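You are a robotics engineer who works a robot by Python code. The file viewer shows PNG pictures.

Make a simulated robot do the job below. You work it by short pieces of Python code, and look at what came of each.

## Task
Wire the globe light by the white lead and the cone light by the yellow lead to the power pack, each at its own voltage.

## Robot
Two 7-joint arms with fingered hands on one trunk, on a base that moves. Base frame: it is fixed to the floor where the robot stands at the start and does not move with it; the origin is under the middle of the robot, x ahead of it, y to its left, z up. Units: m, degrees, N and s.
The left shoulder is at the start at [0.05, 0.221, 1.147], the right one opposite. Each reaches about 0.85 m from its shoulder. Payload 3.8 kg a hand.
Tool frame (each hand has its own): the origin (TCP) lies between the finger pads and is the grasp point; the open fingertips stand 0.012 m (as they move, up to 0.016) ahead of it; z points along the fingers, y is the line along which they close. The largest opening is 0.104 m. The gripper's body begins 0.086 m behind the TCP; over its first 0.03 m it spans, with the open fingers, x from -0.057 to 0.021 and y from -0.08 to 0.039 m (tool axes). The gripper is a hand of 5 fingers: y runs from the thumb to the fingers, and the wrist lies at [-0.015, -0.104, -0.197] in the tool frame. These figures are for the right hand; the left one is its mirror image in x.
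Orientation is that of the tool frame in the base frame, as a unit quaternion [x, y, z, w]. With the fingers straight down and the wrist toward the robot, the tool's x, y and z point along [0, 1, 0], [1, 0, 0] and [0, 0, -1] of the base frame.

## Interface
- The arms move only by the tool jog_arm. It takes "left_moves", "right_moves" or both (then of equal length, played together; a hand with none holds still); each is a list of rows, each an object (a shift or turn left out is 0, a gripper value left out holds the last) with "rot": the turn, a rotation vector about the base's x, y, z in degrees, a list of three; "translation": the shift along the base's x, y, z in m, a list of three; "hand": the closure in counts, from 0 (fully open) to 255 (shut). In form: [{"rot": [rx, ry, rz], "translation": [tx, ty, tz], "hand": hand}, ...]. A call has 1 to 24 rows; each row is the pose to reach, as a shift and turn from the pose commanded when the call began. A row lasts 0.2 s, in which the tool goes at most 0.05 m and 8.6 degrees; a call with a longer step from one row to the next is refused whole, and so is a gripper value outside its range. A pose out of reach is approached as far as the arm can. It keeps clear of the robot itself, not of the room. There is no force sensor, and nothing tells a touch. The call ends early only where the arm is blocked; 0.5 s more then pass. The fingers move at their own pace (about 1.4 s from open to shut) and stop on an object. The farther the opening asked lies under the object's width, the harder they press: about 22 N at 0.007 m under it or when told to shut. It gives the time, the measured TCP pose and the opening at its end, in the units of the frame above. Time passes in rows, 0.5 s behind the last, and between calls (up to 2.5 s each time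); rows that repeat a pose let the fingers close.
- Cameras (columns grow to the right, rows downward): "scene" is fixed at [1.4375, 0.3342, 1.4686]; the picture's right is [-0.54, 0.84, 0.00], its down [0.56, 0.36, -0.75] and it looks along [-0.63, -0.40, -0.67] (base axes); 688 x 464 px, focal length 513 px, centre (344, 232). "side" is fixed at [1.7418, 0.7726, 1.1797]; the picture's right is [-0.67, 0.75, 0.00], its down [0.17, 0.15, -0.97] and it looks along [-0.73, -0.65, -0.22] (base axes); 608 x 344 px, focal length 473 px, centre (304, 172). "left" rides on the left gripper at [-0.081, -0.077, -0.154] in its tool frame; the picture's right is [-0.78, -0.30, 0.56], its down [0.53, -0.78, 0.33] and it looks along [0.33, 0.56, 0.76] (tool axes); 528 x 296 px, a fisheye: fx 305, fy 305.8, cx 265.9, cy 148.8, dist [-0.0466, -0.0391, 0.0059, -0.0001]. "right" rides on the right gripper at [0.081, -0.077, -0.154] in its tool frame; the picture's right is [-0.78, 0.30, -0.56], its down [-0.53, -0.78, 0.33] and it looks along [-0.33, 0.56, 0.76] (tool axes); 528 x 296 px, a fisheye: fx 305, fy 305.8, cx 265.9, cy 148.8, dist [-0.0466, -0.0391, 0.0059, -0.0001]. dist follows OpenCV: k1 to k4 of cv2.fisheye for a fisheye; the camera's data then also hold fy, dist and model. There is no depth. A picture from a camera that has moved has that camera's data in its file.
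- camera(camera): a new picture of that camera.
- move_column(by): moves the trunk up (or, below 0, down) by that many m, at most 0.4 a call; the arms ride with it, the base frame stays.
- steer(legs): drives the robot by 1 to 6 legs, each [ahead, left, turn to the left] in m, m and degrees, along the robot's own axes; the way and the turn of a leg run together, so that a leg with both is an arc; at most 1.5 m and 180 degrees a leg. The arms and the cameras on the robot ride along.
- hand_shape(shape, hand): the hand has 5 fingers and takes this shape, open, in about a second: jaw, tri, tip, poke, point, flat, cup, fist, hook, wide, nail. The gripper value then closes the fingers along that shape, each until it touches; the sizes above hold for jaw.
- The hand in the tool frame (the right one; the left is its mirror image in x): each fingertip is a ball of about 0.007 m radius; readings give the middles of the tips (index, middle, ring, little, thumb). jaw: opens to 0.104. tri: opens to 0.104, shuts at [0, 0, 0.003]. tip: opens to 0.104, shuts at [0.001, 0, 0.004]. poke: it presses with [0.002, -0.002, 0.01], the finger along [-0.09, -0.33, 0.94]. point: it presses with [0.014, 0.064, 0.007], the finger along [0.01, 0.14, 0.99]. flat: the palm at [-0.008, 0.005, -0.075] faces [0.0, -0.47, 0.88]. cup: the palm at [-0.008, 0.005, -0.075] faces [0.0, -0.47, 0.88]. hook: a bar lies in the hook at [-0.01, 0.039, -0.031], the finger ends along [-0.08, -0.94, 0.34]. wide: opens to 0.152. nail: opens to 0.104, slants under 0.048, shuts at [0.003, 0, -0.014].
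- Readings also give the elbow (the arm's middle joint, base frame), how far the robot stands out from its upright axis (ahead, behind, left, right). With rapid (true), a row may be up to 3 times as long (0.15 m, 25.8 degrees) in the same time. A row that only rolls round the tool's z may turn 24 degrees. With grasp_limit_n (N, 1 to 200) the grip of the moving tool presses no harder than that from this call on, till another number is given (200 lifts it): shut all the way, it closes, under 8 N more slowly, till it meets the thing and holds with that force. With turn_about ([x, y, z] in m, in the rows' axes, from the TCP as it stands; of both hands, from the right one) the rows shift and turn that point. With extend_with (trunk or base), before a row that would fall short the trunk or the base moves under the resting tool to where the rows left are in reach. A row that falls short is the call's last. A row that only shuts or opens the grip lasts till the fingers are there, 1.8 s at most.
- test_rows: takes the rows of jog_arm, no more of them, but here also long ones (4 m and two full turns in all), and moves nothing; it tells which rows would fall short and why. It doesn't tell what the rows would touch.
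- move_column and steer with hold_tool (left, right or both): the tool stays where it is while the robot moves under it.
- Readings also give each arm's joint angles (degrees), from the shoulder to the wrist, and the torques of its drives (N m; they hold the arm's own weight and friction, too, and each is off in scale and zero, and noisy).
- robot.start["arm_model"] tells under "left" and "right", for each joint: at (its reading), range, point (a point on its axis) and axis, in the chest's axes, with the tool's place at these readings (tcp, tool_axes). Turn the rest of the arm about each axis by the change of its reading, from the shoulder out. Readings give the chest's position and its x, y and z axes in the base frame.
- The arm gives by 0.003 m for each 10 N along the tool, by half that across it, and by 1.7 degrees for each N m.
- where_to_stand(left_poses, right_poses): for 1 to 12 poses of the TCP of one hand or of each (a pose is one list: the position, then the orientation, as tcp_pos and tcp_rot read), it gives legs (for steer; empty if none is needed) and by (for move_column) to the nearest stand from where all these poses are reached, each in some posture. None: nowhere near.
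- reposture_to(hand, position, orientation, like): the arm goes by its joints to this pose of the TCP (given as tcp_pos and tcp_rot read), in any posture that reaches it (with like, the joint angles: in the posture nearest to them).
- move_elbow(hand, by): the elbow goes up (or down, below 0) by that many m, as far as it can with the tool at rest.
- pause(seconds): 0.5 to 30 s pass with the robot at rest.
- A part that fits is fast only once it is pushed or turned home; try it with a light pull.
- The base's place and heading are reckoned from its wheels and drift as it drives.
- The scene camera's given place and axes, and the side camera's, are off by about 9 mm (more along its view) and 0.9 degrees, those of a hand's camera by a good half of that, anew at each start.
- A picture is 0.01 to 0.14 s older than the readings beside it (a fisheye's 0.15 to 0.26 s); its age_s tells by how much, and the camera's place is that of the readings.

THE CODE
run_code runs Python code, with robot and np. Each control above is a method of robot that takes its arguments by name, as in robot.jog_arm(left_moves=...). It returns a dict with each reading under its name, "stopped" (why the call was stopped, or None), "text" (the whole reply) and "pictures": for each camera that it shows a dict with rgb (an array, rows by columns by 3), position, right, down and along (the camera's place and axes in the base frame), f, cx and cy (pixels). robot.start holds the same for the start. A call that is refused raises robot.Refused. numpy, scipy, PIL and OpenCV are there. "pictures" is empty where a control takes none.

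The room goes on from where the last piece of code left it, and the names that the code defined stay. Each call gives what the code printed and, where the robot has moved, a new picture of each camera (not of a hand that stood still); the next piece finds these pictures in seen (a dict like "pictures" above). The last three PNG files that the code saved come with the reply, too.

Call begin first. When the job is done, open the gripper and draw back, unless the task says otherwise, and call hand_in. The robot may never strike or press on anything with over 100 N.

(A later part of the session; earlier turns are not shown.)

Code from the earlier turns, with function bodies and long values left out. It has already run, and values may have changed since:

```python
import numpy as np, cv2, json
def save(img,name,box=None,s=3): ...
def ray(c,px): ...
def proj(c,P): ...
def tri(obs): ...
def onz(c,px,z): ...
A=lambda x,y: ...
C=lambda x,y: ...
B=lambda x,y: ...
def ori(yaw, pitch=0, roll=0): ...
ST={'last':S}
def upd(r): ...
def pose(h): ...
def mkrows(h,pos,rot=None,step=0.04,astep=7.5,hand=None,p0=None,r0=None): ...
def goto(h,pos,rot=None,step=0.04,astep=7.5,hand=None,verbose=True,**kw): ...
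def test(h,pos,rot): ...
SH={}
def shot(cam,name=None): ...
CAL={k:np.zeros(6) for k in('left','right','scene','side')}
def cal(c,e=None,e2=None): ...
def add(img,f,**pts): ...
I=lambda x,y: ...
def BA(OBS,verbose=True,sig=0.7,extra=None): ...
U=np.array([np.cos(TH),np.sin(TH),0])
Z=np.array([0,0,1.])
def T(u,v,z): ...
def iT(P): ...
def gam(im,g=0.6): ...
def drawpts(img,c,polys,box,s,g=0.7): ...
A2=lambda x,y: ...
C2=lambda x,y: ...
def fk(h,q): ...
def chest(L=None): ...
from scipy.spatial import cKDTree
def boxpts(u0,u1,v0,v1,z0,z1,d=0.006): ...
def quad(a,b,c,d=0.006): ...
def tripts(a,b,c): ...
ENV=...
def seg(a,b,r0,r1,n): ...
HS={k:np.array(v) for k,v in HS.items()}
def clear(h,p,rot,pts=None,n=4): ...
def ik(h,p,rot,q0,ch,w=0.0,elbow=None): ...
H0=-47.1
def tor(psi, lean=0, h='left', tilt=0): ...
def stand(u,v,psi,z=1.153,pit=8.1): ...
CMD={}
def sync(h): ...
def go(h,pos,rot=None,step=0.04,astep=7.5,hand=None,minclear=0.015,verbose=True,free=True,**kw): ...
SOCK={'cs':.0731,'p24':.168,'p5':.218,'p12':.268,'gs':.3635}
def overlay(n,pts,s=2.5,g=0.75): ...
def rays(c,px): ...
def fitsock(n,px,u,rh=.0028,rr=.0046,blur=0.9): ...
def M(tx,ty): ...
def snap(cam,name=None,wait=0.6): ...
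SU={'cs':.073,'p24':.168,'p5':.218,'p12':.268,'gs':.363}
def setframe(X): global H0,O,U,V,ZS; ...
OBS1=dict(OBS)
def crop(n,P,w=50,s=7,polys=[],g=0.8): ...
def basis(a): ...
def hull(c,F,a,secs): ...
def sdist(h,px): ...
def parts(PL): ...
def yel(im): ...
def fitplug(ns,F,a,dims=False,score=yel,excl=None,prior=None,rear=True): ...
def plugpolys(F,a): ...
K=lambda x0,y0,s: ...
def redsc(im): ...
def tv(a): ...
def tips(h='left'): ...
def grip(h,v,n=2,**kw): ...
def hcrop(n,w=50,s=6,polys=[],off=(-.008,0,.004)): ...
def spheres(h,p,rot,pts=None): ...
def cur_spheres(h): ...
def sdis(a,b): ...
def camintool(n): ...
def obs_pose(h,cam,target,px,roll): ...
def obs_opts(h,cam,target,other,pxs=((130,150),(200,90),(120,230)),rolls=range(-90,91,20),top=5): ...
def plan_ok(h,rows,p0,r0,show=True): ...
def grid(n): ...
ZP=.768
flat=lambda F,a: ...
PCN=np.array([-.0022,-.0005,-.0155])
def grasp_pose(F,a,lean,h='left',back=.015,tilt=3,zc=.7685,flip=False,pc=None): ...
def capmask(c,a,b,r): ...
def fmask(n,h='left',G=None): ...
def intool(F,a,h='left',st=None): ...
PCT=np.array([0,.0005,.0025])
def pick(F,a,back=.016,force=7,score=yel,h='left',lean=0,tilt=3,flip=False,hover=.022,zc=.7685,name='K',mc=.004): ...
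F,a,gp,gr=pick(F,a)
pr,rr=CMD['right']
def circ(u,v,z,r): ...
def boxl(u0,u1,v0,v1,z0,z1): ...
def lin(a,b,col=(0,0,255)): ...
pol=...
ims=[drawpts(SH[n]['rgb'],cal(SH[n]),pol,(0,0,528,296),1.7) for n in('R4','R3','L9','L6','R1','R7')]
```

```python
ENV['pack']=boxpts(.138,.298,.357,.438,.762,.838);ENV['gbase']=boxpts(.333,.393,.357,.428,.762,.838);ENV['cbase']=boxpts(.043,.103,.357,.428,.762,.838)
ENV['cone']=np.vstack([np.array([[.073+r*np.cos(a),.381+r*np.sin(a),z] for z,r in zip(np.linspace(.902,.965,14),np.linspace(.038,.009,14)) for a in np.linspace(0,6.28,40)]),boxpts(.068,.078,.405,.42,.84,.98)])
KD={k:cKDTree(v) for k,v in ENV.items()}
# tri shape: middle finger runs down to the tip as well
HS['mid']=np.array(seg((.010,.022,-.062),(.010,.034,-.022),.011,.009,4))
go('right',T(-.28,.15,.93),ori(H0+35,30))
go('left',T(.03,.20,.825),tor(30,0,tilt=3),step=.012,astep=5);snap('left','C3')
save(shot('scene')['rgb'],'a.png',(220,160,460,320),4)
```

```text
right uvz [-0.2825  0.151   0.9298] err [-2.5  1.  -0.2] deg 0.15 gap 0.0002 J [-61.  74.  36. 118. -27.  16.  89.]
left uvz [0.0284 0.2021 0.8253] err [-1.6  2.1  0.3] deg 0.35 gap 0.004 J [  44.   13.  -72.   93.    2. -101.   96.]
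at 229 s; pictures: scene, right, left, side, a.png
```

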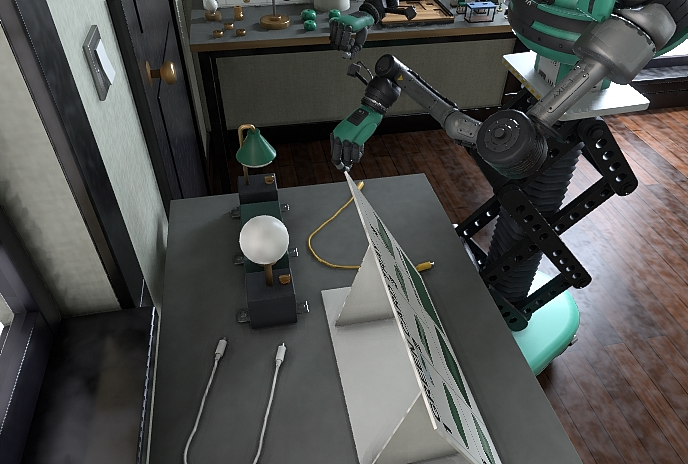

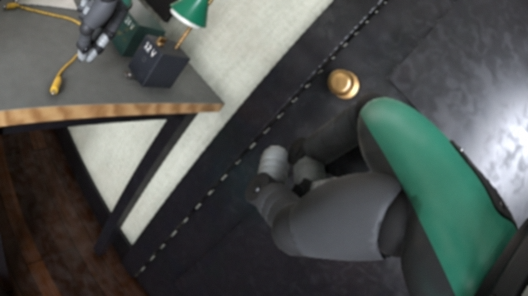

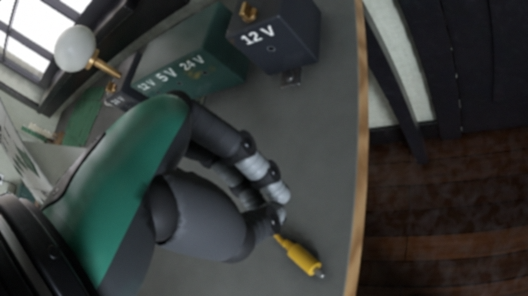

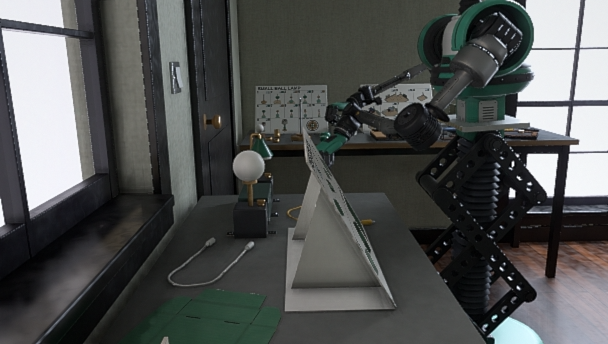

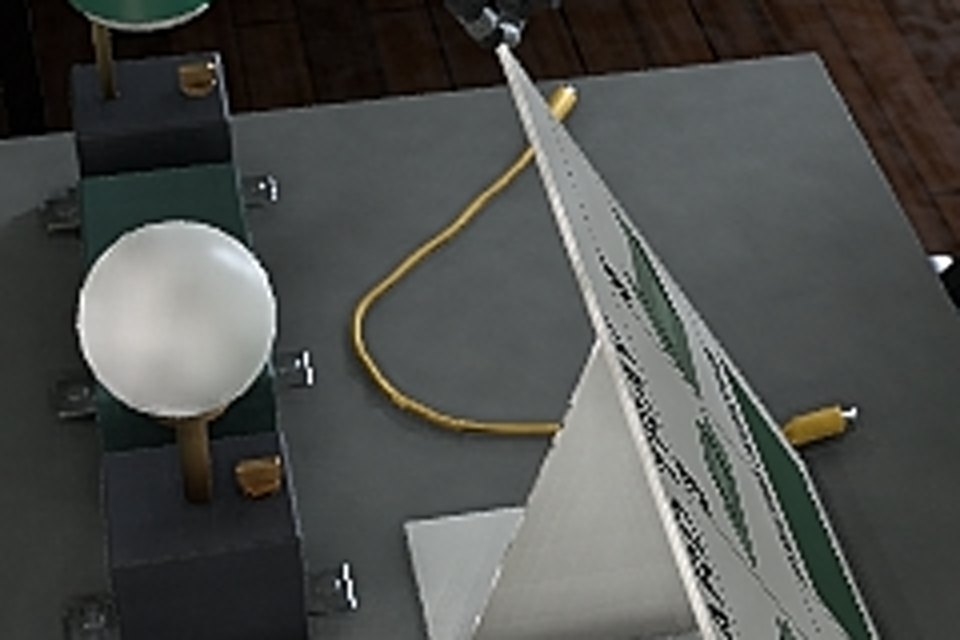

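```python
c=cal(SH['C3']);fr=onz(c,(316,269),ZP);re=onz(c,(291,248),ZP);a=(fr-re)/np.linalg.norm(fr-re)
F,a,_=fitplug(['C3'],fr,a,prior=flat);print(iT(F),tv(a))
upd(robot.hand_shape(shape='nail',hand='left'));grip('left',196,1)
def pick(F,a,back=.016,force=7,score=yel,h='left',lean=0,tilt=3,flip=False,hover=.022,zc=.7685,name='K',mc=.003):
    gp,gr=grasp_pose(F,a,lean,h,back,tilt,zc,flip,PCN)
    go(h,gp+[0,0,hover+.02],gr,hand=196,minclear=mc,verbose=False)
    go(h,gp+[0,0,hover],gr,minclear=mc);snap(h,name+'0')
    F,a,_=fitplug([name+'0'],F,a,prior=flat,score=score,excl={name+'0':fmask(name+'0',h)});print('plug',iT(F),tv(a))
    im=crop(name+'0',F-.008*a,50,6,plugpolys(F,a))
    gp,gr=grasp_pose(F,a,lean,h,back,tilt,zc,flip,PCN)
    go(h,gp+[0,0,.012],gr,step=.01,minclear=None,verbose=False)
    go(h,gp+[0,0,.003],gr,step=.004,minclear=None,verbose=False)
    go(h,gp+[0,0,-.001],gr,step=.002,minclear=None,free=False);print(*tips(h))
    grip(h,255,2,grasp_limit_n=5);snap(h,name+'1')
    go(h,gp+[0,0,.010],gr,step=.004,minclear=None)
    grip(h,255,2,grasp_limit_n=force);snap(h,name+'2');print(np.array(ST['last'][h+'_fingertips'])[[0,4]].ravel())
    save(np.hstack([im,ncrop(name+'1'),ncrop(name+'2')]),'b.png',None,1)
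    return F,a,gp,gr
def ncrop(n,w=50,s=6,polys=[]):return hcrop(n,w,s,polys,off=(-.008,0,-.013))
F,a,gp,gr=pick(F,a,back=.0165)
```

```text
[0.0234 0.1609 0.768 ] [-0.7471 -0.6647  0.0001]
gap 0.0247 [[-0.0017  0.0177 -0.0144]
 [-0.0014 -0.0218 -0.0145]] [[0.0355 0.2176 0.8406]
 [0.0162 0.1832 0.8386]]
left uvz [0.0379 0.1736 0.7753] err [ 1.4 -0.7  0.3] deg 0.54 gap 0.0251 J [ 52.  38. -87. 101.  27. -42.  42.]
plug [0.0224 0.163  0.768 ] [-0.858  -0.5137  0.0001]
K0 box 241 151 s 6
left uvz [0.0379 0.1741 0.7525] err [0.1 0.4 0.5] deg 0.34 gap 0.0251 J [ 45.  34. -83.  99.  15. -48.  54.]
[[-0.0026  0.02   -0.0138]
 [-0.001  -0.0203 -0.0154]] [[0.0258 0.1893 0.7673]
 [0.0479 0.1556 0.7668]]
gap 0.008 [[-0.004   0.0097 -0.0143]
 [-0.0031 -0.0135 -0.0153]] [[0.0299 0.1799 0.7671]
 [0.0426 0.1605 0.7669]]
left uvz [0.0364 0.1738 0.7654] err [-1.4 -0.   2.4] deg 0.32 gap 0.0071 J [ 46.  35. -83. 101.  16. -49.  54.]
gap 0.0065 [[-0.003   0.0094 -0.013 ]
 [-0.0015 -0.0127 -0.0158]] [[0.0295 0.1798 0.7787]
 [0.0422 0.1615 0.7803]]
[-0.003   0.0094 -0.013  -0.0019 -0.0127 -0.0146]
K1 box 221 146 s 6
K2 box 219 145 s 6
at 243 s; pictures: scene, left, side, b.png
```

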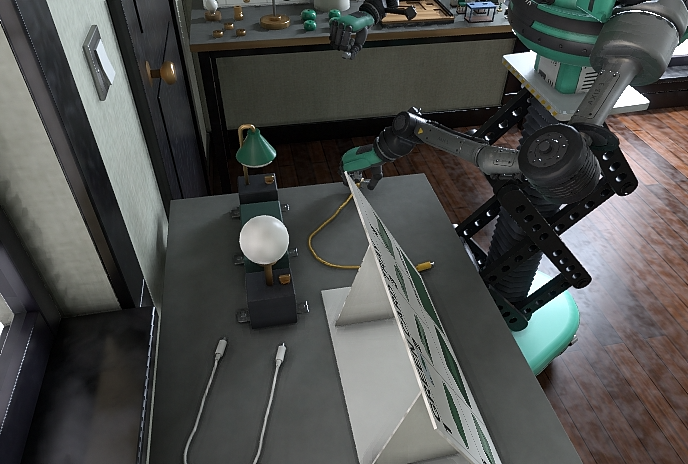

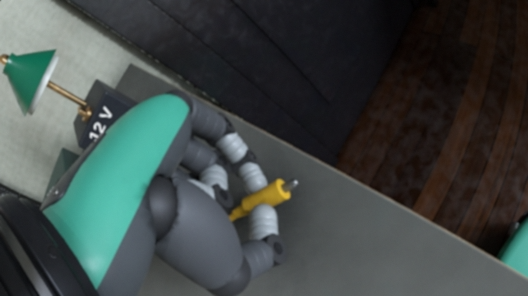

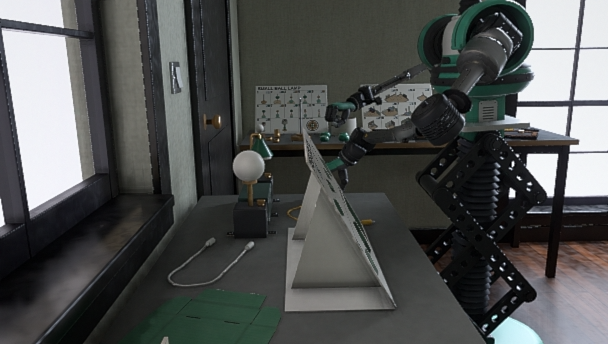

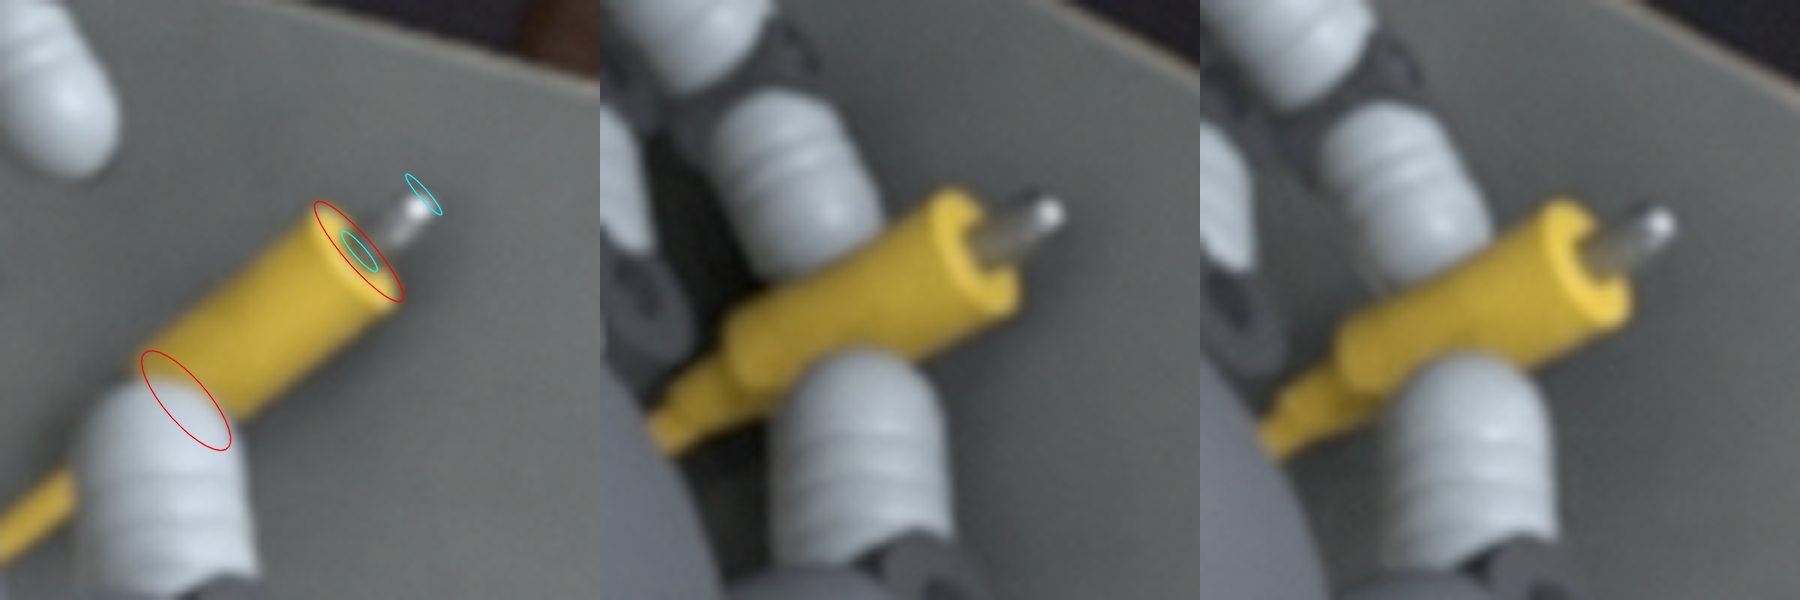

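```python
del HS['mid']
go('left',T(.02,.24,.775),tor(10,0,tilt=3),step=.012,astep=4,minclear=.008);snap('left','C1');print(tips()[0].ravel())
go('left',T(.10,.22,.775),tor(75,0,tilt=3),step=.012,astep=4,minclear=.008);snap('left','C2');print(tips()[0].ravel())
save(np.hstack([ncrop(n) for n in('K2','C1','C2')]),'b.png',None,1)
save(shot('scene')['rgb'],'a.png',(220,160,460,320),4)
```

```text
left uvz [0.0192 0.2398 0.7753] err [-0.8 -0.2  0.3] deg 0.19 gap 0.0064 J [ 44.  14. -73.  84.   3. -77.  81.]
[-0.003   0.0094 -0.013  -0.0025 -0.0132 -0.0163]
left uvz [0.1003 0.2205 0.7748] err [ 0.3  0.5 -0.2] deg 0.31 gap 0.0061 J [  40.    2.  -57.   67.   -3. -111.  120.]
[-0.0041  0.0084 -0.0131 -0.0031 -0.0129 -0.0151]
K2 box 219 145 s 6
C1 box 218 146 s 6
C2 box 218 145 s 6
at 251 s; pictures: scene, left, side, b.png, a.png
```

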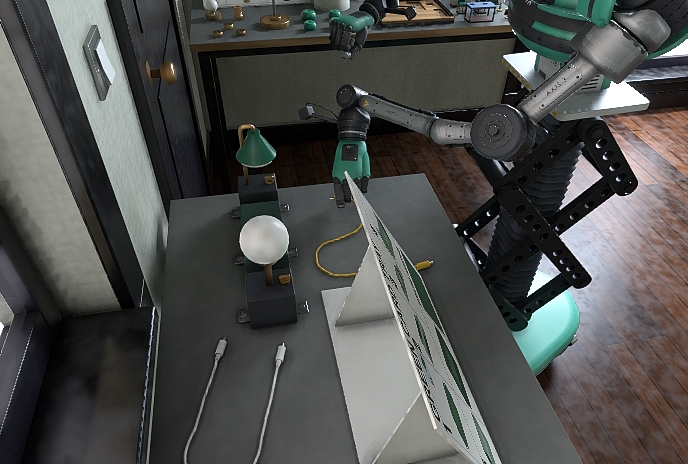

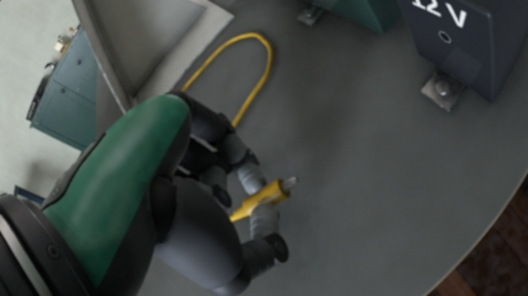

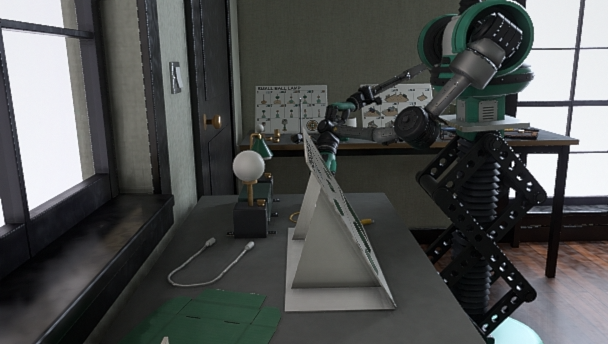

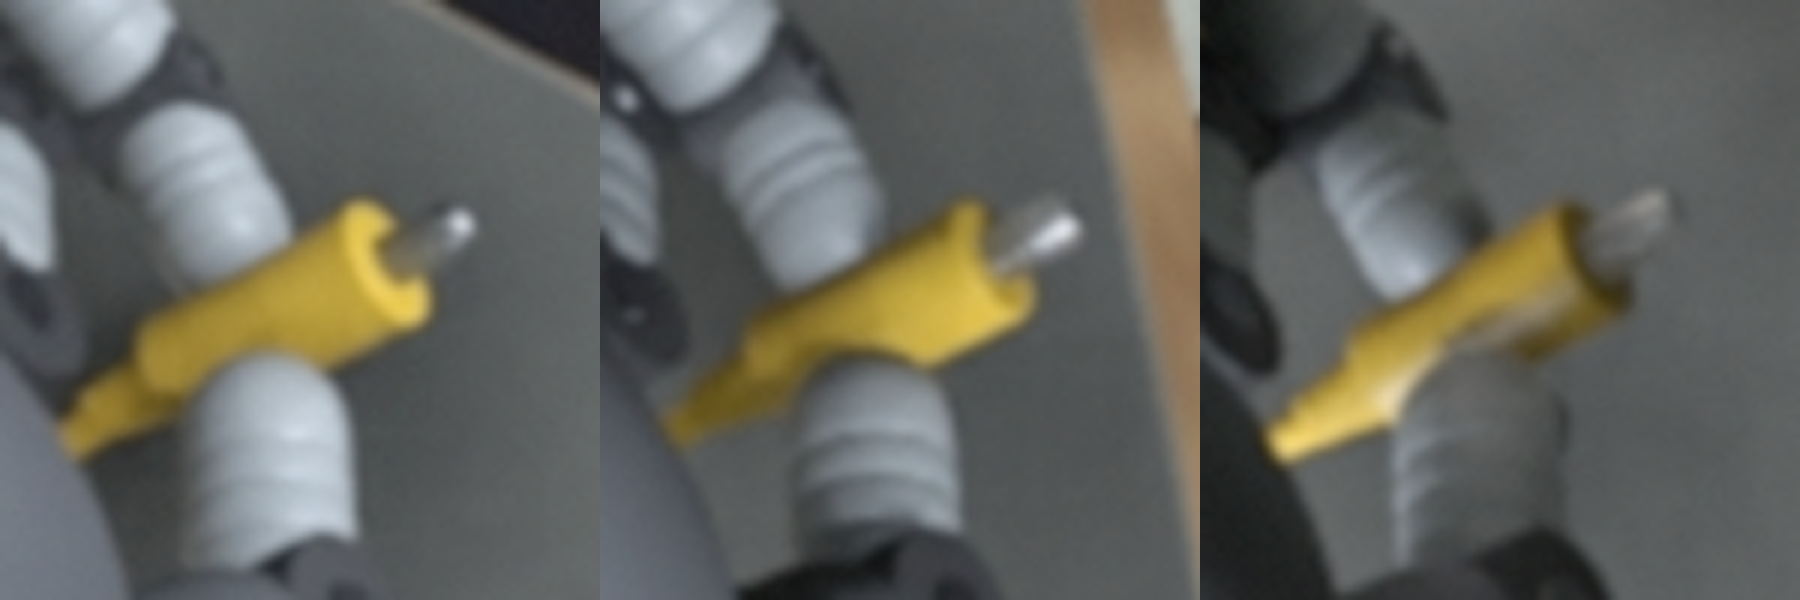

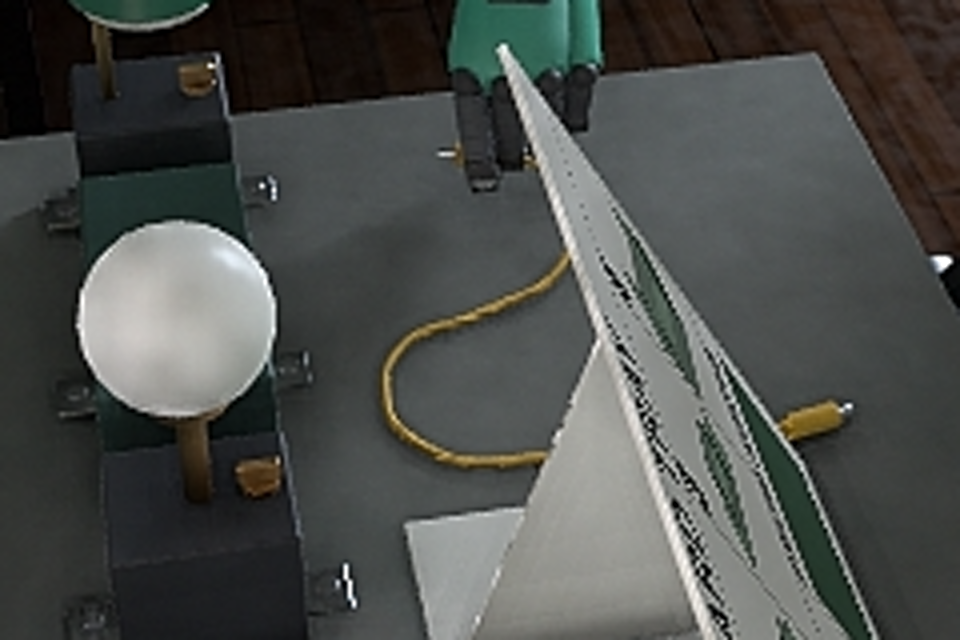

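```python
go('left',T(.17,.26,.785),tor(75,0,tilt=0),step=.012,astep=4,minclear=.008)
go('left',T(.25,.275,.792),tor(88,0,tilt=0),step=.012,astep=4,minclear=.008)
go('left',T(.268,.30,.792),tor(90,0,tilt=0),step=.008,astep=4,minclear=.008);snap('left','C3');print(tips()[0].ravel())
save(ncrop('C3'),'b.png',None,1)
for cam in((.10,.24,.82),(.08,.27,.82),(.08,.2,.82),(.05,.25,.83)):
    print(cam);oo=obs_opts('right',T(*cam),T(.268,.35,.803),cur_spheres('left'),pxs=((130,150),(200,90),(100,100),(260,60),(350,50),(150,230)),rolls=range(-110,111,20),top=3)
```

```text
left uvz [0.1715 0.2604 0.7849] err [ 1.5  0.4 -0.1] deg 0.26 gap 0.0061 J [  42.   11.  -52.   70.    2. -106.  114.]
left uvz [0.2512 0.2749 0.7903] err [ 1.2 -0.1 -1.7] deg 0.21 gap 0.0061 J [  42.   15.  -45.   67.    3. -107.  116.]
left uvz [0.2682 0.3003 0.7912] err [ 0.2  0.3 -0.8] deg 0.16 gap 0.0061 J [  47.   13.  -44.   57.    3. -103.  115.]
[-0.0041  0.0084 -0.0131 -0.0031 -0.0129 -0.0151]
C3 box 218 146 s 6
(0.1, 0.24, 0.82)
(0.08, 0.27, 0.82)
(0.08, 0.2, 0.82)
(0.05, 0.25, 0.83)
at 258 s; pictures: scene, left, side, b.png
```

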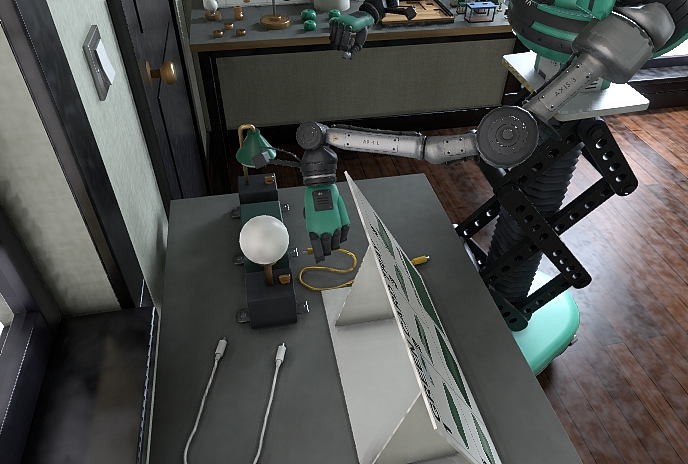

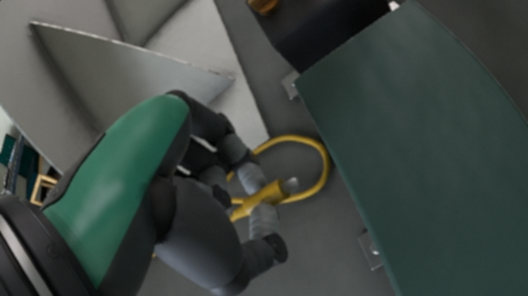

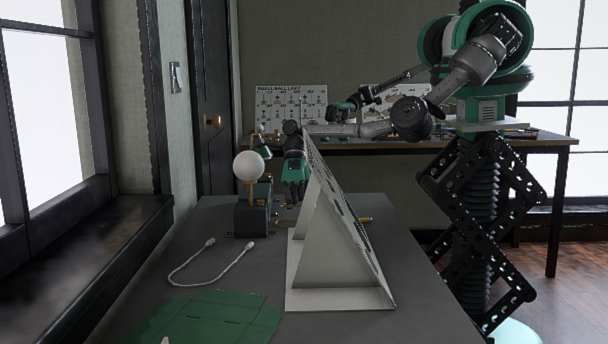

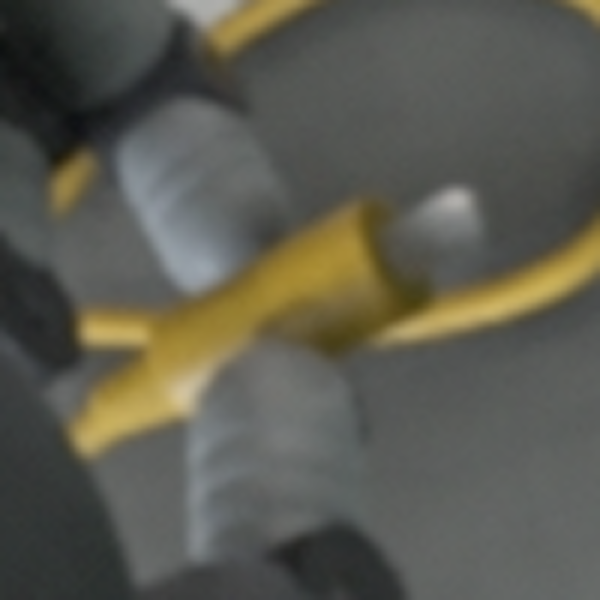

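```python
import time
FREE=np.ones((296,528),np.uint8);cv2.fillPoly(FREE,[np.array([(235,296),(230,170),(255,130),(340,85),(390,80),(528,190),(528,296)],np.int32)],0);FREE[:25]=0;FREE[-25:]=0;FREE[:,:35]=0;FREE[:,-35:]=0
def los(cam,tg,sph,skip=.012):
    d=tg-cam;Ln=np.linalg.norm(d);P=cam+np.linspace(0,1-skip/Ln,40)[:,None]*d
    return float((np.linalg.norm(P[:,None]-sph[None,:,:3],axis=2)-sph[None,:,3]).min())
def search_obs(tg,other,lo,hi,N=6000,mc=.014,top=8,seed=0,score=None,h='right',seeds=None):
    rg=np.random.default_rng(seed);fr=np.argwhere(FREE)[:,::-1];cand=[];envall=cKDTree(np.vstack(list(ENV.values())));oth2=other[np.linalg.norm(other[:,:3]-tg,axis=1)>.035]
    for i in range(N):
        cam=T(*rg.uniform(lo,hi))
        if los(cam,tg,oth2)<.008:continue
        px=fr[rg.integers(len(fr))].astype(float)
        if h=='left':px[0]=527-px[0]
        ro=rg.uniform(-180,180);p,r=obs_pose(h,cam,tg,px,ro);s=spheres(h,p,r);st=iT(s[:,:3])
        if ((st[:,2]<.762)&(st[:,0]>0)&(st[:,1]>0)).any():continue
        if (envall.query(st)[0]-s[:,3]).min()<mc or sdis(s,other)<mc:continue
        cand.append((score(cam) if score else np.linalg.norm(cam-tg),cam,px,ro,p,r))
    cand.sort(key=lambda c:c[0]);print(len(cand),'cands');out=[];ch=chest()
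    for sc_,cam,px,ro,p,r in cand[:150]:
        for q0 in seeds or([35,15,-55,70,-20,30,50],[35,15,-55,70,20,-50,20]):
            q,e,pts=ik(h,p,r,np.array(q0,float),ch)
            if e<.5:break
        if e>.5:continue
        cl=min(clear(h,p,r,pts,1)[0][0],sdis(spheres(h,p,r,pts),other))
        if cl<mc:continue
        out.append((cl,px,ro,np.round(q),p,r));print(len(out)-1,round(sc_,3),'cam',iT(cam),'px',px,'roll',round(ro),'cl',round(cl,3),np.round(q),'tcp',iT(p))
        if len(out)>=top:break
    return out
def planned(h,p,r):
    q,e,pts=ik(h,p,r,np.array(ST['last'][h+'_joint angles']),chest());print('planned',np.round(q),round(e,2),clear(h,p,r,pts));return spheres(h,p,r,pts)
oth=np.vstack([cur_spheres('left'),planned('left',T(.268,.34,.792),tor(90,0))])
t0=time.time();oo=search_obs(T(.268,.352,.803),oth,(-.12,.08,.79),(.2,.33,.92),N=12000);print(time.time()-t0)
```

```text
planned [ 57.   5. -44.  35.   3. -93. 113.] 0.0 [(-0.002, 'idx', 'pack'), (0.001, 'thumb', 'pack'), (0.009, 'palm', 'pack'), (0.017, 'curl', 'pack')]
169 cands
0 0.227 cam [0.1956 0.1482 0.8719] px [80. 28.] roll 18 cl 0.03 [ 12. -14. -37.  69. -81. -43.  77.] tcp [0.0984 0.2887 0.8075]
1 0.268 cam [0.0515 0.1967 0.8287] px [132.  27.] roll -153 cl 0.033 [  14.   -0.  -42.   69.  -59.   32. -101.] tcp [0.2245 0.1915 0.887 ]
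2 0.297 cam [0.036  0.1663 0.8138] px [49. 69.] roll -128 cl 0.025 [ 14.  11. -47.  81. -55.  38. -74.] tcp [0.1962 0.1552 0.9008]
3 0.302 cam [-0.0322  0.3184  0.7904] px [251. 123.] roll -167 cl 0.019 [  41.   -3.  -44.   26.  -40.   52. -103.] tcp [0.1412 0.3166 0.8477]
4 0.303 cam [0.016  0.1845 0.8123] px [203. 189.] roll -121 cl 0.026 [ 51.  18. -87.  76. -67.   2.   6.] tcp [0.1781 0.2635 0.8406]
5 0.306 cam [0.0179 0.1766 0.8192] px [179. 115.] roll -157 cl 0.031 [ 40.  17. -86.  77. -94. -17. -18.] tcp [0.19   0.2234 0.8583]
6 0.309 cam [0.028  0.1573 0.8113] px [130. 207.] roll -111 cl 0.026 [ 35.  18. -68.  81. -64.  18. -10.] tcp [0.1935 0.2154 0.8618]
7 0.313 cam [0.0126 0.1703 0.8035] px [ 95. 137.] roll -134 cl 0.019 [ 20.  16. -55.  81. -60.  25. -59.] tcp [0.1848 0.1832 0.8629]
8.782319068908691
at 258 s; pictures: none, as the robot has not moved
```

```python
tg=T(.268,.354,.803)
def sc_ang(tg,lo=16,hi=25):
    def f(cam):
        d=iT(cam)-iT(tg);an=np.degrees(np.arctan2(-d[1],abs(d[0])))
        return np.linalg.norm(d)+.02*max(0,lo-an,an-hi)+.5*max(0,abs(d[2])-.03)
    return f
oo=search_obs(tg,oth,(-.1,.2,.788),(.15,.31,.85),N=25000,score=sc_ang(tg),top=10,seeds=([35,15,-55,70,-60,30,-60],[35,15,-55,70,-20,30,50]))
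print(ST['last']['right_joint angles'])
```

```text
104 cands
0 0.294 cam [-0.0004  0.2351  0.7901] px [214. 267.] roll -98 cl 0.014 [ 51.   3. -68.  40. -51.  54.  -8.] tcp [0.1783 0.2662 0.8107]
1 0.304 cam [-0.0081  0.2261  0.7935] px [138. 195.] roll -100 cl 0.018 [ 40.  13. -58.  58. -44.  50. -25.] tcp [0.1568 0.2592 0.8646]
2 0.309 cam [-0.0144  0.2293  0.7886] px [147. 248.] roll -95 cl 0.02 [ 46.  10. -65.  48. -42.  60. -19.] tcp [0.1578 0.2459 0.8469]
3 0.316 cam [-0.0193  0.2233  0.7891] px [254.  35.] roll -153 cl 0.014 [  17.    3.  -37.   63.  -26.   37. -111.] tcp [0.1222 0.268  0.8955]
4 0.32 cam [-0.0237  0.2233  0.7893] px [60. 53.] roll -121 cl 0.025 [ 25.  16. -48.  63. -36.  65. -79.] tcp [0.1145 0.1845 0.9021]
5 0.32 cam [-0.0138  0.2201  0.7914] px [177.  66.] roll -151 cl 0.019 [  18.    7.  -42.   65.  -41.   40. -101.] tcp [0.1496 0.2273 0.8725]
6 0.323 cam [-0.0274  0.2236  0.7899] px [ 95. 166.] roll -69 cl 0.026 [ 41.   7. -46.  39. -32.  73. -15.] tcp [0.1048 0.2875 0.8984]
7 0.326 cam [-0.0271  0.2169  0.7911] px [206.  57.] roll -143 cl 0.03 [ 16.   8. -39.  69. -39.  36. -91.] tcp [0.1248 0.2506 0.8867]
8 0.327 cam [-0.0076  0.286   0.7919] px [221. 130.] roll -134 cl 0.018 [ 39.   3. -50.  47. -51.  41. -56.] tcp [0.1611 0.317  0.8542]
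9 0.33 cam [-0.0339  0.2213  0.7909] px [201. 157.] roll -136 cl 0.031 [ 29.  16. -56.  71. -55.  25. -49.] tcp [0.1361 0.2652 0.8409]
[-61.2, 73.8, 36.0, 117.8, -27.1, 15.8, 89.3]
at 258 s; pictures: none, as the robot has not moved
```

```python
for ro in(-110,-120,-130,-140):
  for px in((190,150),(150,150),(200,100)):
    p,r=obs_pose('right',T(-.02,.235,.803),tg,px,ro);q,e,pts=ik('right',p,r,np.array([29,16,-56,71,-55,25,-49.]),chest())
    print(ro,px,np.round(q),round(e,1),clear('right',p,r,pts,1),round(sdis(spheres('right',p,r,pts),oth),3),iT(p))
```

```text
-110 (190, 150) [ 39.  15. -59.  64. -48.  35. -25.] 0.0 [(0.034, 'cam', 'table')] 0.028 [0.1433 0.292  0.8615]
-110 (150, 150) [ 37.  15. -56.  65. -46.  42. -33.] 0.0 [(0.033, 'cam', 'table')] 0.024 [0.1443 0.2697 0.8747]
-110 (200, 100) [ 34.  14. -52.  66. -45.  31. -34.] 0.0 [(0.031, 'thumb', 'cone')] 0.019 [0.1293 0.3073 0.8793]
-120 (190, 150) [ 37.  16. -59.  67. -51.  31. -33.] 0.0 [(0.035, 'cam', 'table')] 0.03 [0.1471 0.2828 0.8589]
-120 (150, 150) [ 35.  16. -57.  67. -50.  39. -41.] 0.0 [(0.034, 'cam', 'table')] 0.027 [0.1488 0.2586 0.8683]
-120 (200, 100) [ 30.  13. -50.  68. -48.  29. -44.] 0.0 [(0.032, 'cam', 'table')] 0.027 [0.1344 0.2949 0.8798]
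-130 (190, 150) [ 34.  15. -58.  69. -54.  28. -42.] 0.0 [(0.035, 'cam', 'table')] 0.032 [0.1507 0.2741 0.8547]
-130 (150, 150) [ 33.  16. -57.  69. -53.  36. -49.] 0.0 [(0.035, 'cam', 'table')] 0.033 [0.1529 0.2487 0.8599]
-130 (200, 100) [ 27.  12. -48.  69. -50.  29. -55.] 0.0 [(0.033, 'cam', 'table')] 0.025 [0.1395 0.2826 0.878 ]
-140 (190, 150) [ 31.  14. -57.  69. -57.  26. -52.] 0.0 [(0.036, 'cam', 'table')] 0.035 [0.154  0.2662 0.8488]
-140 (150, 150) [ 30.  15. -56.  69. -56.  33. -58.] 0.0 [(0.035, 'palm', 'table')] 0.041 [0.1564 0.2404 0.8498]
-140 (200, 100) [ 24.  11. -46.  69. -51.  30. -67.] 0.0 [(0.033, 'cam', 'table')] 0.024 [0.1444 0.2708 0.8739]
at 258 s; pictures: none, as the robot has not moved
```

```python
p,r=obs_pose('right',T(-.015,.24,.803),tg,(170,150),-135);OP=(p,r)
pre=T(-.13,.24,.90)
q,e,pts=ik('right',pre,r,np.array([20,30,-40,80,-40,50,-55.]),chest());print(q,e)
go('right',T(-.24,.2,.93),None)
rr=upd(robot.reposture_to(hand='right',position=pre.tolist(),orientation=r.as_quat().tolist(),like=q.tolist()));sync('right');print(rr['right_joint angles'],iT(rr['right_tcp_pos']))
go('right',p-.08*U,r);go('right',p,r,step=.02)
snap('right','I0');shot('left','I0l')
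save(overlay('I0',[T(.268,.357,ZS)]),'a.png',None,1)
save(crop('I0',T(.268,.335,.803),45,10,[([T(.268,.357,ZS)],(255,0,0))]),'b.png',None,1)
```

```text
[ 18.2057  47.4168 -33.4323  82.5097 -43.4959  56.6813 -53.2874] 0.002259386822775591
right uvz [-0.2424  0.202   0.9298] err [-2.4  2.  -0.2] deg 0.09 gap 0.0002 J [-10.  83. -15. 114. -22.   7.  89.]
[17.3, 46.8, -31.9, 82.8, -44.8, 57.2, -52.8] [-0.1296  0.2397  0.9001]
right uvz [0.0792 0.2616 0.8528] err [ 0.   0.9 -1. ] deg 0.16 gap 0.0002 J [ 27.  22. -47.  73. -58.  40. -50.]
right uvz [0.1601 0.2616 0.8537] err [ 0.9  0.9 -0.1] deg 0.16 gap 0.0002 J [ 30.  12. -52.  67. -62.  34. -49.]
I0 box 143 99 s 10
at 270 s; pictures: scene, right, side, a.png, b.png
```

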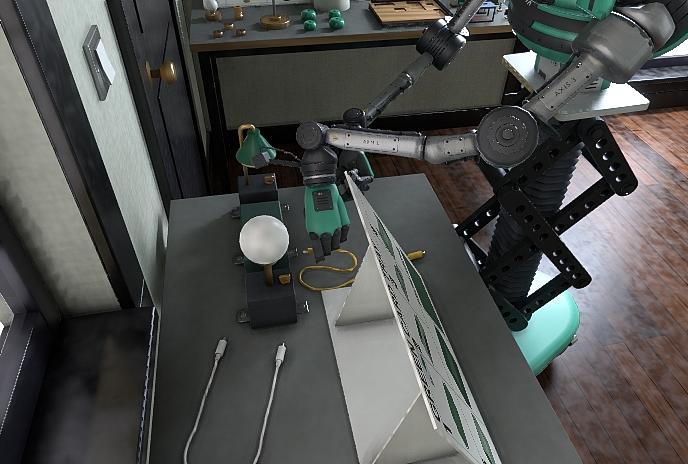

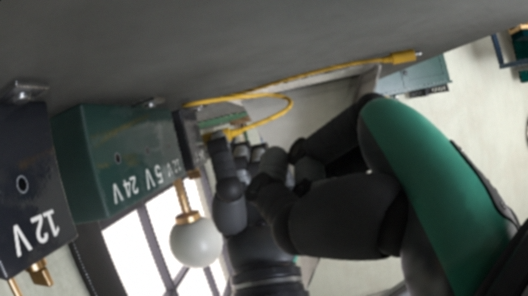

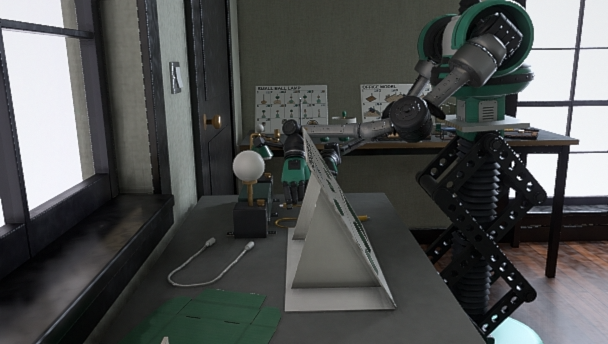

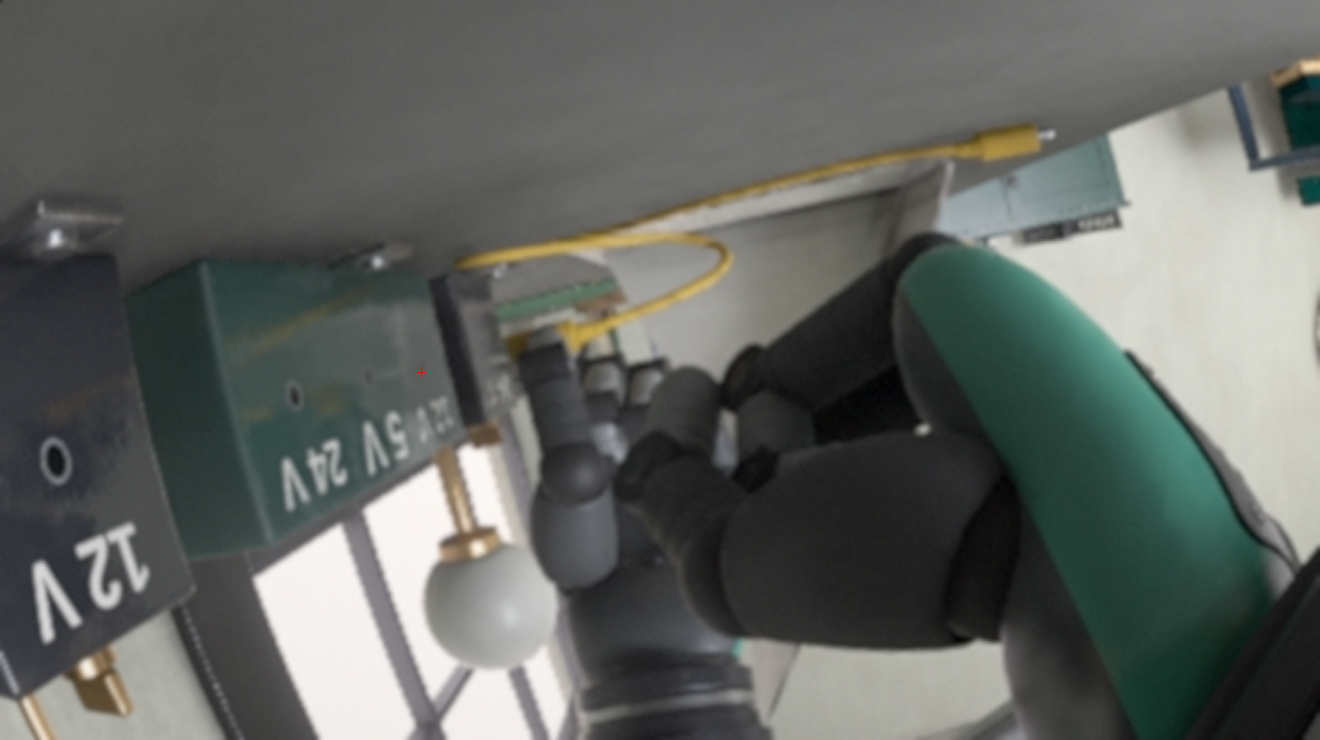

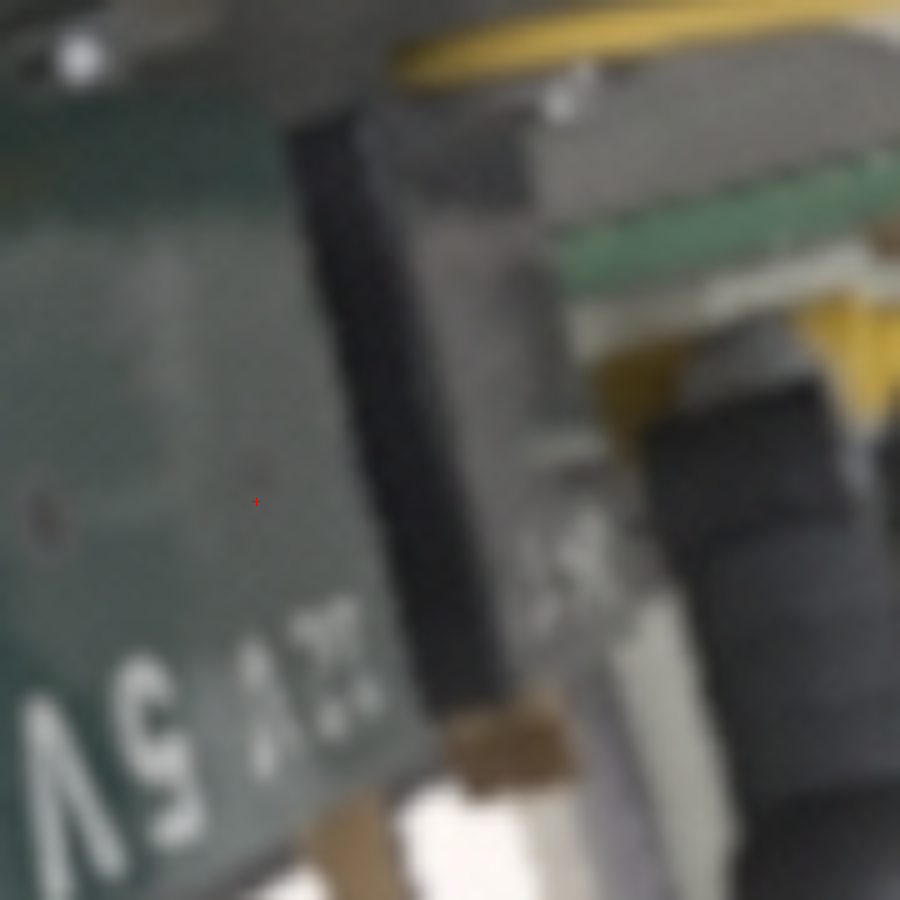

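```python
OBS=dict(OBS1)
add('I0',B,cs=(57,461),p24=(294,396),p5=(369,376))
add('I0',K(143,99,10),p12=(260,472))
add('I0',B,gl=(491,604))
for k in('cs','p24'):
    q,e=fitsock('I0',OBS[('I0',k)],SU[k]);print(q-OBS[('I0',k)]);OBS[('I0',k)]=tuple(q)
add('H1',I)
def line_con(X):
    P={k:X[k] for k in SU};d=(P['p12']-P['cs'])/np.linalg.norm(P['p12']-P['cs'])
    return np.r_[[(P[k][2]-P['p5'][2])/.0001 for k in SU],(P['p12']-P['p5']-.05*d)/.0001,(P['p5']-P['p24']-.05*d)/.0001,(P['gs']-P['p12']-P['p24']+P['cs'])/.0003]
E,X=BA({k:v for k,v in OBS.items() if k[1] in SOCK or k[1] in('bb','gl')},sig=0.3,extra=line_con)
for k in X:print(k,iT(X[k]))
```

```text
[-0.6377 -0.1571]
[ 0.0459 -0.0701]
rms 0.22470146184703943
left [-1.9731  0.8641  1.3402] [ 0.0901 -0.1876  0.3005]
right [-1.8714 -2.4357 10.5644] [-0.2145 -0.1941 -0.2685]
scene [0. 0. 0.] [ 0. -0.  0.]
side [-0. -0. -0.] [-0.  0.  0.]
bb [ 0.9079 -0.0272  0.7624] [0.5 0.3 0.6]
cs [ 0.7555 -0.2402  0.8012] [0.4 0.3 0.4]
gl [ 0.9906 -0.0721  0.9353] [1.4 0.5 0.5]
gs [ 0.9665 -0.0419  0.8011] [0.5 0.4 0.4]
p12 [ 0.8974 -0.1068  0.8012] [0.3 0.3 0.4]
p24 [ 0.8246 -0.1753  0.8012] [0.3 0.2 0.4]
p5 [ 0.861  -0.1411  0.8012] [0.3 0.2 0.4]
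bb [0.3301 0.3061 0.7624]
cs [0.0733 0.3575 0.8012]
gl [0.3599 0.3955 0.9353]
gs [0.3629 0.3569 0.8011]
p12 [0.2681 0.3571 0.8012]
p24 [0.1682 0.3574 0.8012]
p5 [0.2181 0.3573 0.8012]
at 270 s; pictures: none, as the robot has not moved
```

```python
CAL['left']=E['left'];CAL['right']=E['right'];setframe(X);X1=dict(X);OBS1=dict(OBS);ZP=.767
CT={'right':camintool('R4'),'left':camintool('L3')}
def rcrop(n,P,w=30,s=14,polys=[],g=.7):
    # upright crop: rotate so that world z is up
    c=cal(SH[n]);d=(P-c['position']);D=np.linalg.norm(d);d/=D;e1=np.cross(d,Z);e1/=np.linalg.norm(e1);e2=np.cross(d,e1)
    g_=np.arange(-w,w,1/s)*.001;gx,gy=np.meshgrid(g_,g_[int(len(g_)*.15):int(len(g_)*.85)]);q=proj(c,P+gx[...,None]*e1+gy[...,None]*e2).astype(np.float32)
    im=cv2.remap(gam(SH[n]['rgb'],g),q[...,0],q[...,1],cv2.INTER_CUBIC)
    for Pp,col in polys:
        dd=np.array(Pp)-c['position'];t=dd*(D/(dd@d))[:,None];xy=np.stack([(t@e1-gx[0,0])*1000*s,(t@e2-gy[0,0])*1000*s],1)
        if len(xy)==1:cv2.drawMarker(im,tuple(np.round(xy[0]).astype(int)),col,cv2.MARKER_CROSS,12,1)
        else:cv2.polylines(im,[np.round(xy*16).astype(np.int32)],False,col,1,cv2.LINE_AA,4)
    return im
def sockpoly(k):
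    return [(np.array([T(SU[k]+r*np.cos(t),.357,ZS+r*np.sin(t)) for t in np.linspace(0,2*np.pi,30)]),(0,255,0)) for r in(.0046,)]
def sat(im):
    f=im.astype(float);m=(f[...,0]+f[...,1])/2;return (m-f[...,2])/(m+25)
go('left',T(.268,.32,.791),tor(90,0),step=.005,minclear=None);snap('left','I1l');shot('right','I1')
p,r=pose('left');Ft=np.array([-.0195,-.002,-.011]);at=np.array([-1.,0,0])
F,a=p+r.apply(Ft),r.apply(at)
F,a,_=fitplug(['I1l','I1'],F,a,score=sat,excl={n:fmask(n) for n in('I1l','I1')});print(iT(F),tv(a),intool(F,a),'tip',iT(F+a*.009))
save(np.hstack([rcrop('I1',T(.268,.335,.801),40,11,pp) for pp in([],plugpolys(F,a)+sockpoly('p12'))]),'a.png',None,1)
save(np.hstack([ncrop('I1l',45,9,pp) for pp in([],plugpolys(F,a))]),'b.png',None,1)
```

```text
frame [ 0.4576 -0.0302  0.    ] -46.773281531571904 0.801163890265936 0.9985965851652161 [('bb', array([0.3301, 0.3061, 0.7624])), ('cs', array([0.0732, 0.357 , 0.8012])), ('gl', array([0.3597, 0.3955, 0.9353])), ('gs', array([0.3628, 0.357 , 0.8011])), ('p12', array([0.268 , 0.357 , 0.8012])), ('p24', array([0.1681, 0.357 , 0.8012])), ('p5', array([0.218 , 0.357 , 0.8012]))]
left uvz [0.2695 0.3202 0.7926] err [1.5 0.2 1.6] deg 0.11 gap 0.0061 J [ 51.  10. -44.  48.   3. -99. 114.]
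[0.2655 0.3375 0.805 ] [-0.104   0.994   0.0352] (array([-0.0173, -0.004 , -0.0128]), array([-0.994 , -0.1039, -0.0345])) tip [0.2646 0.3464 0.8054]
I1l box 223 147 s 9
I1l box 223 147 s 9
at 272 s; pictures: scene, left, side, a.png, b.png
```

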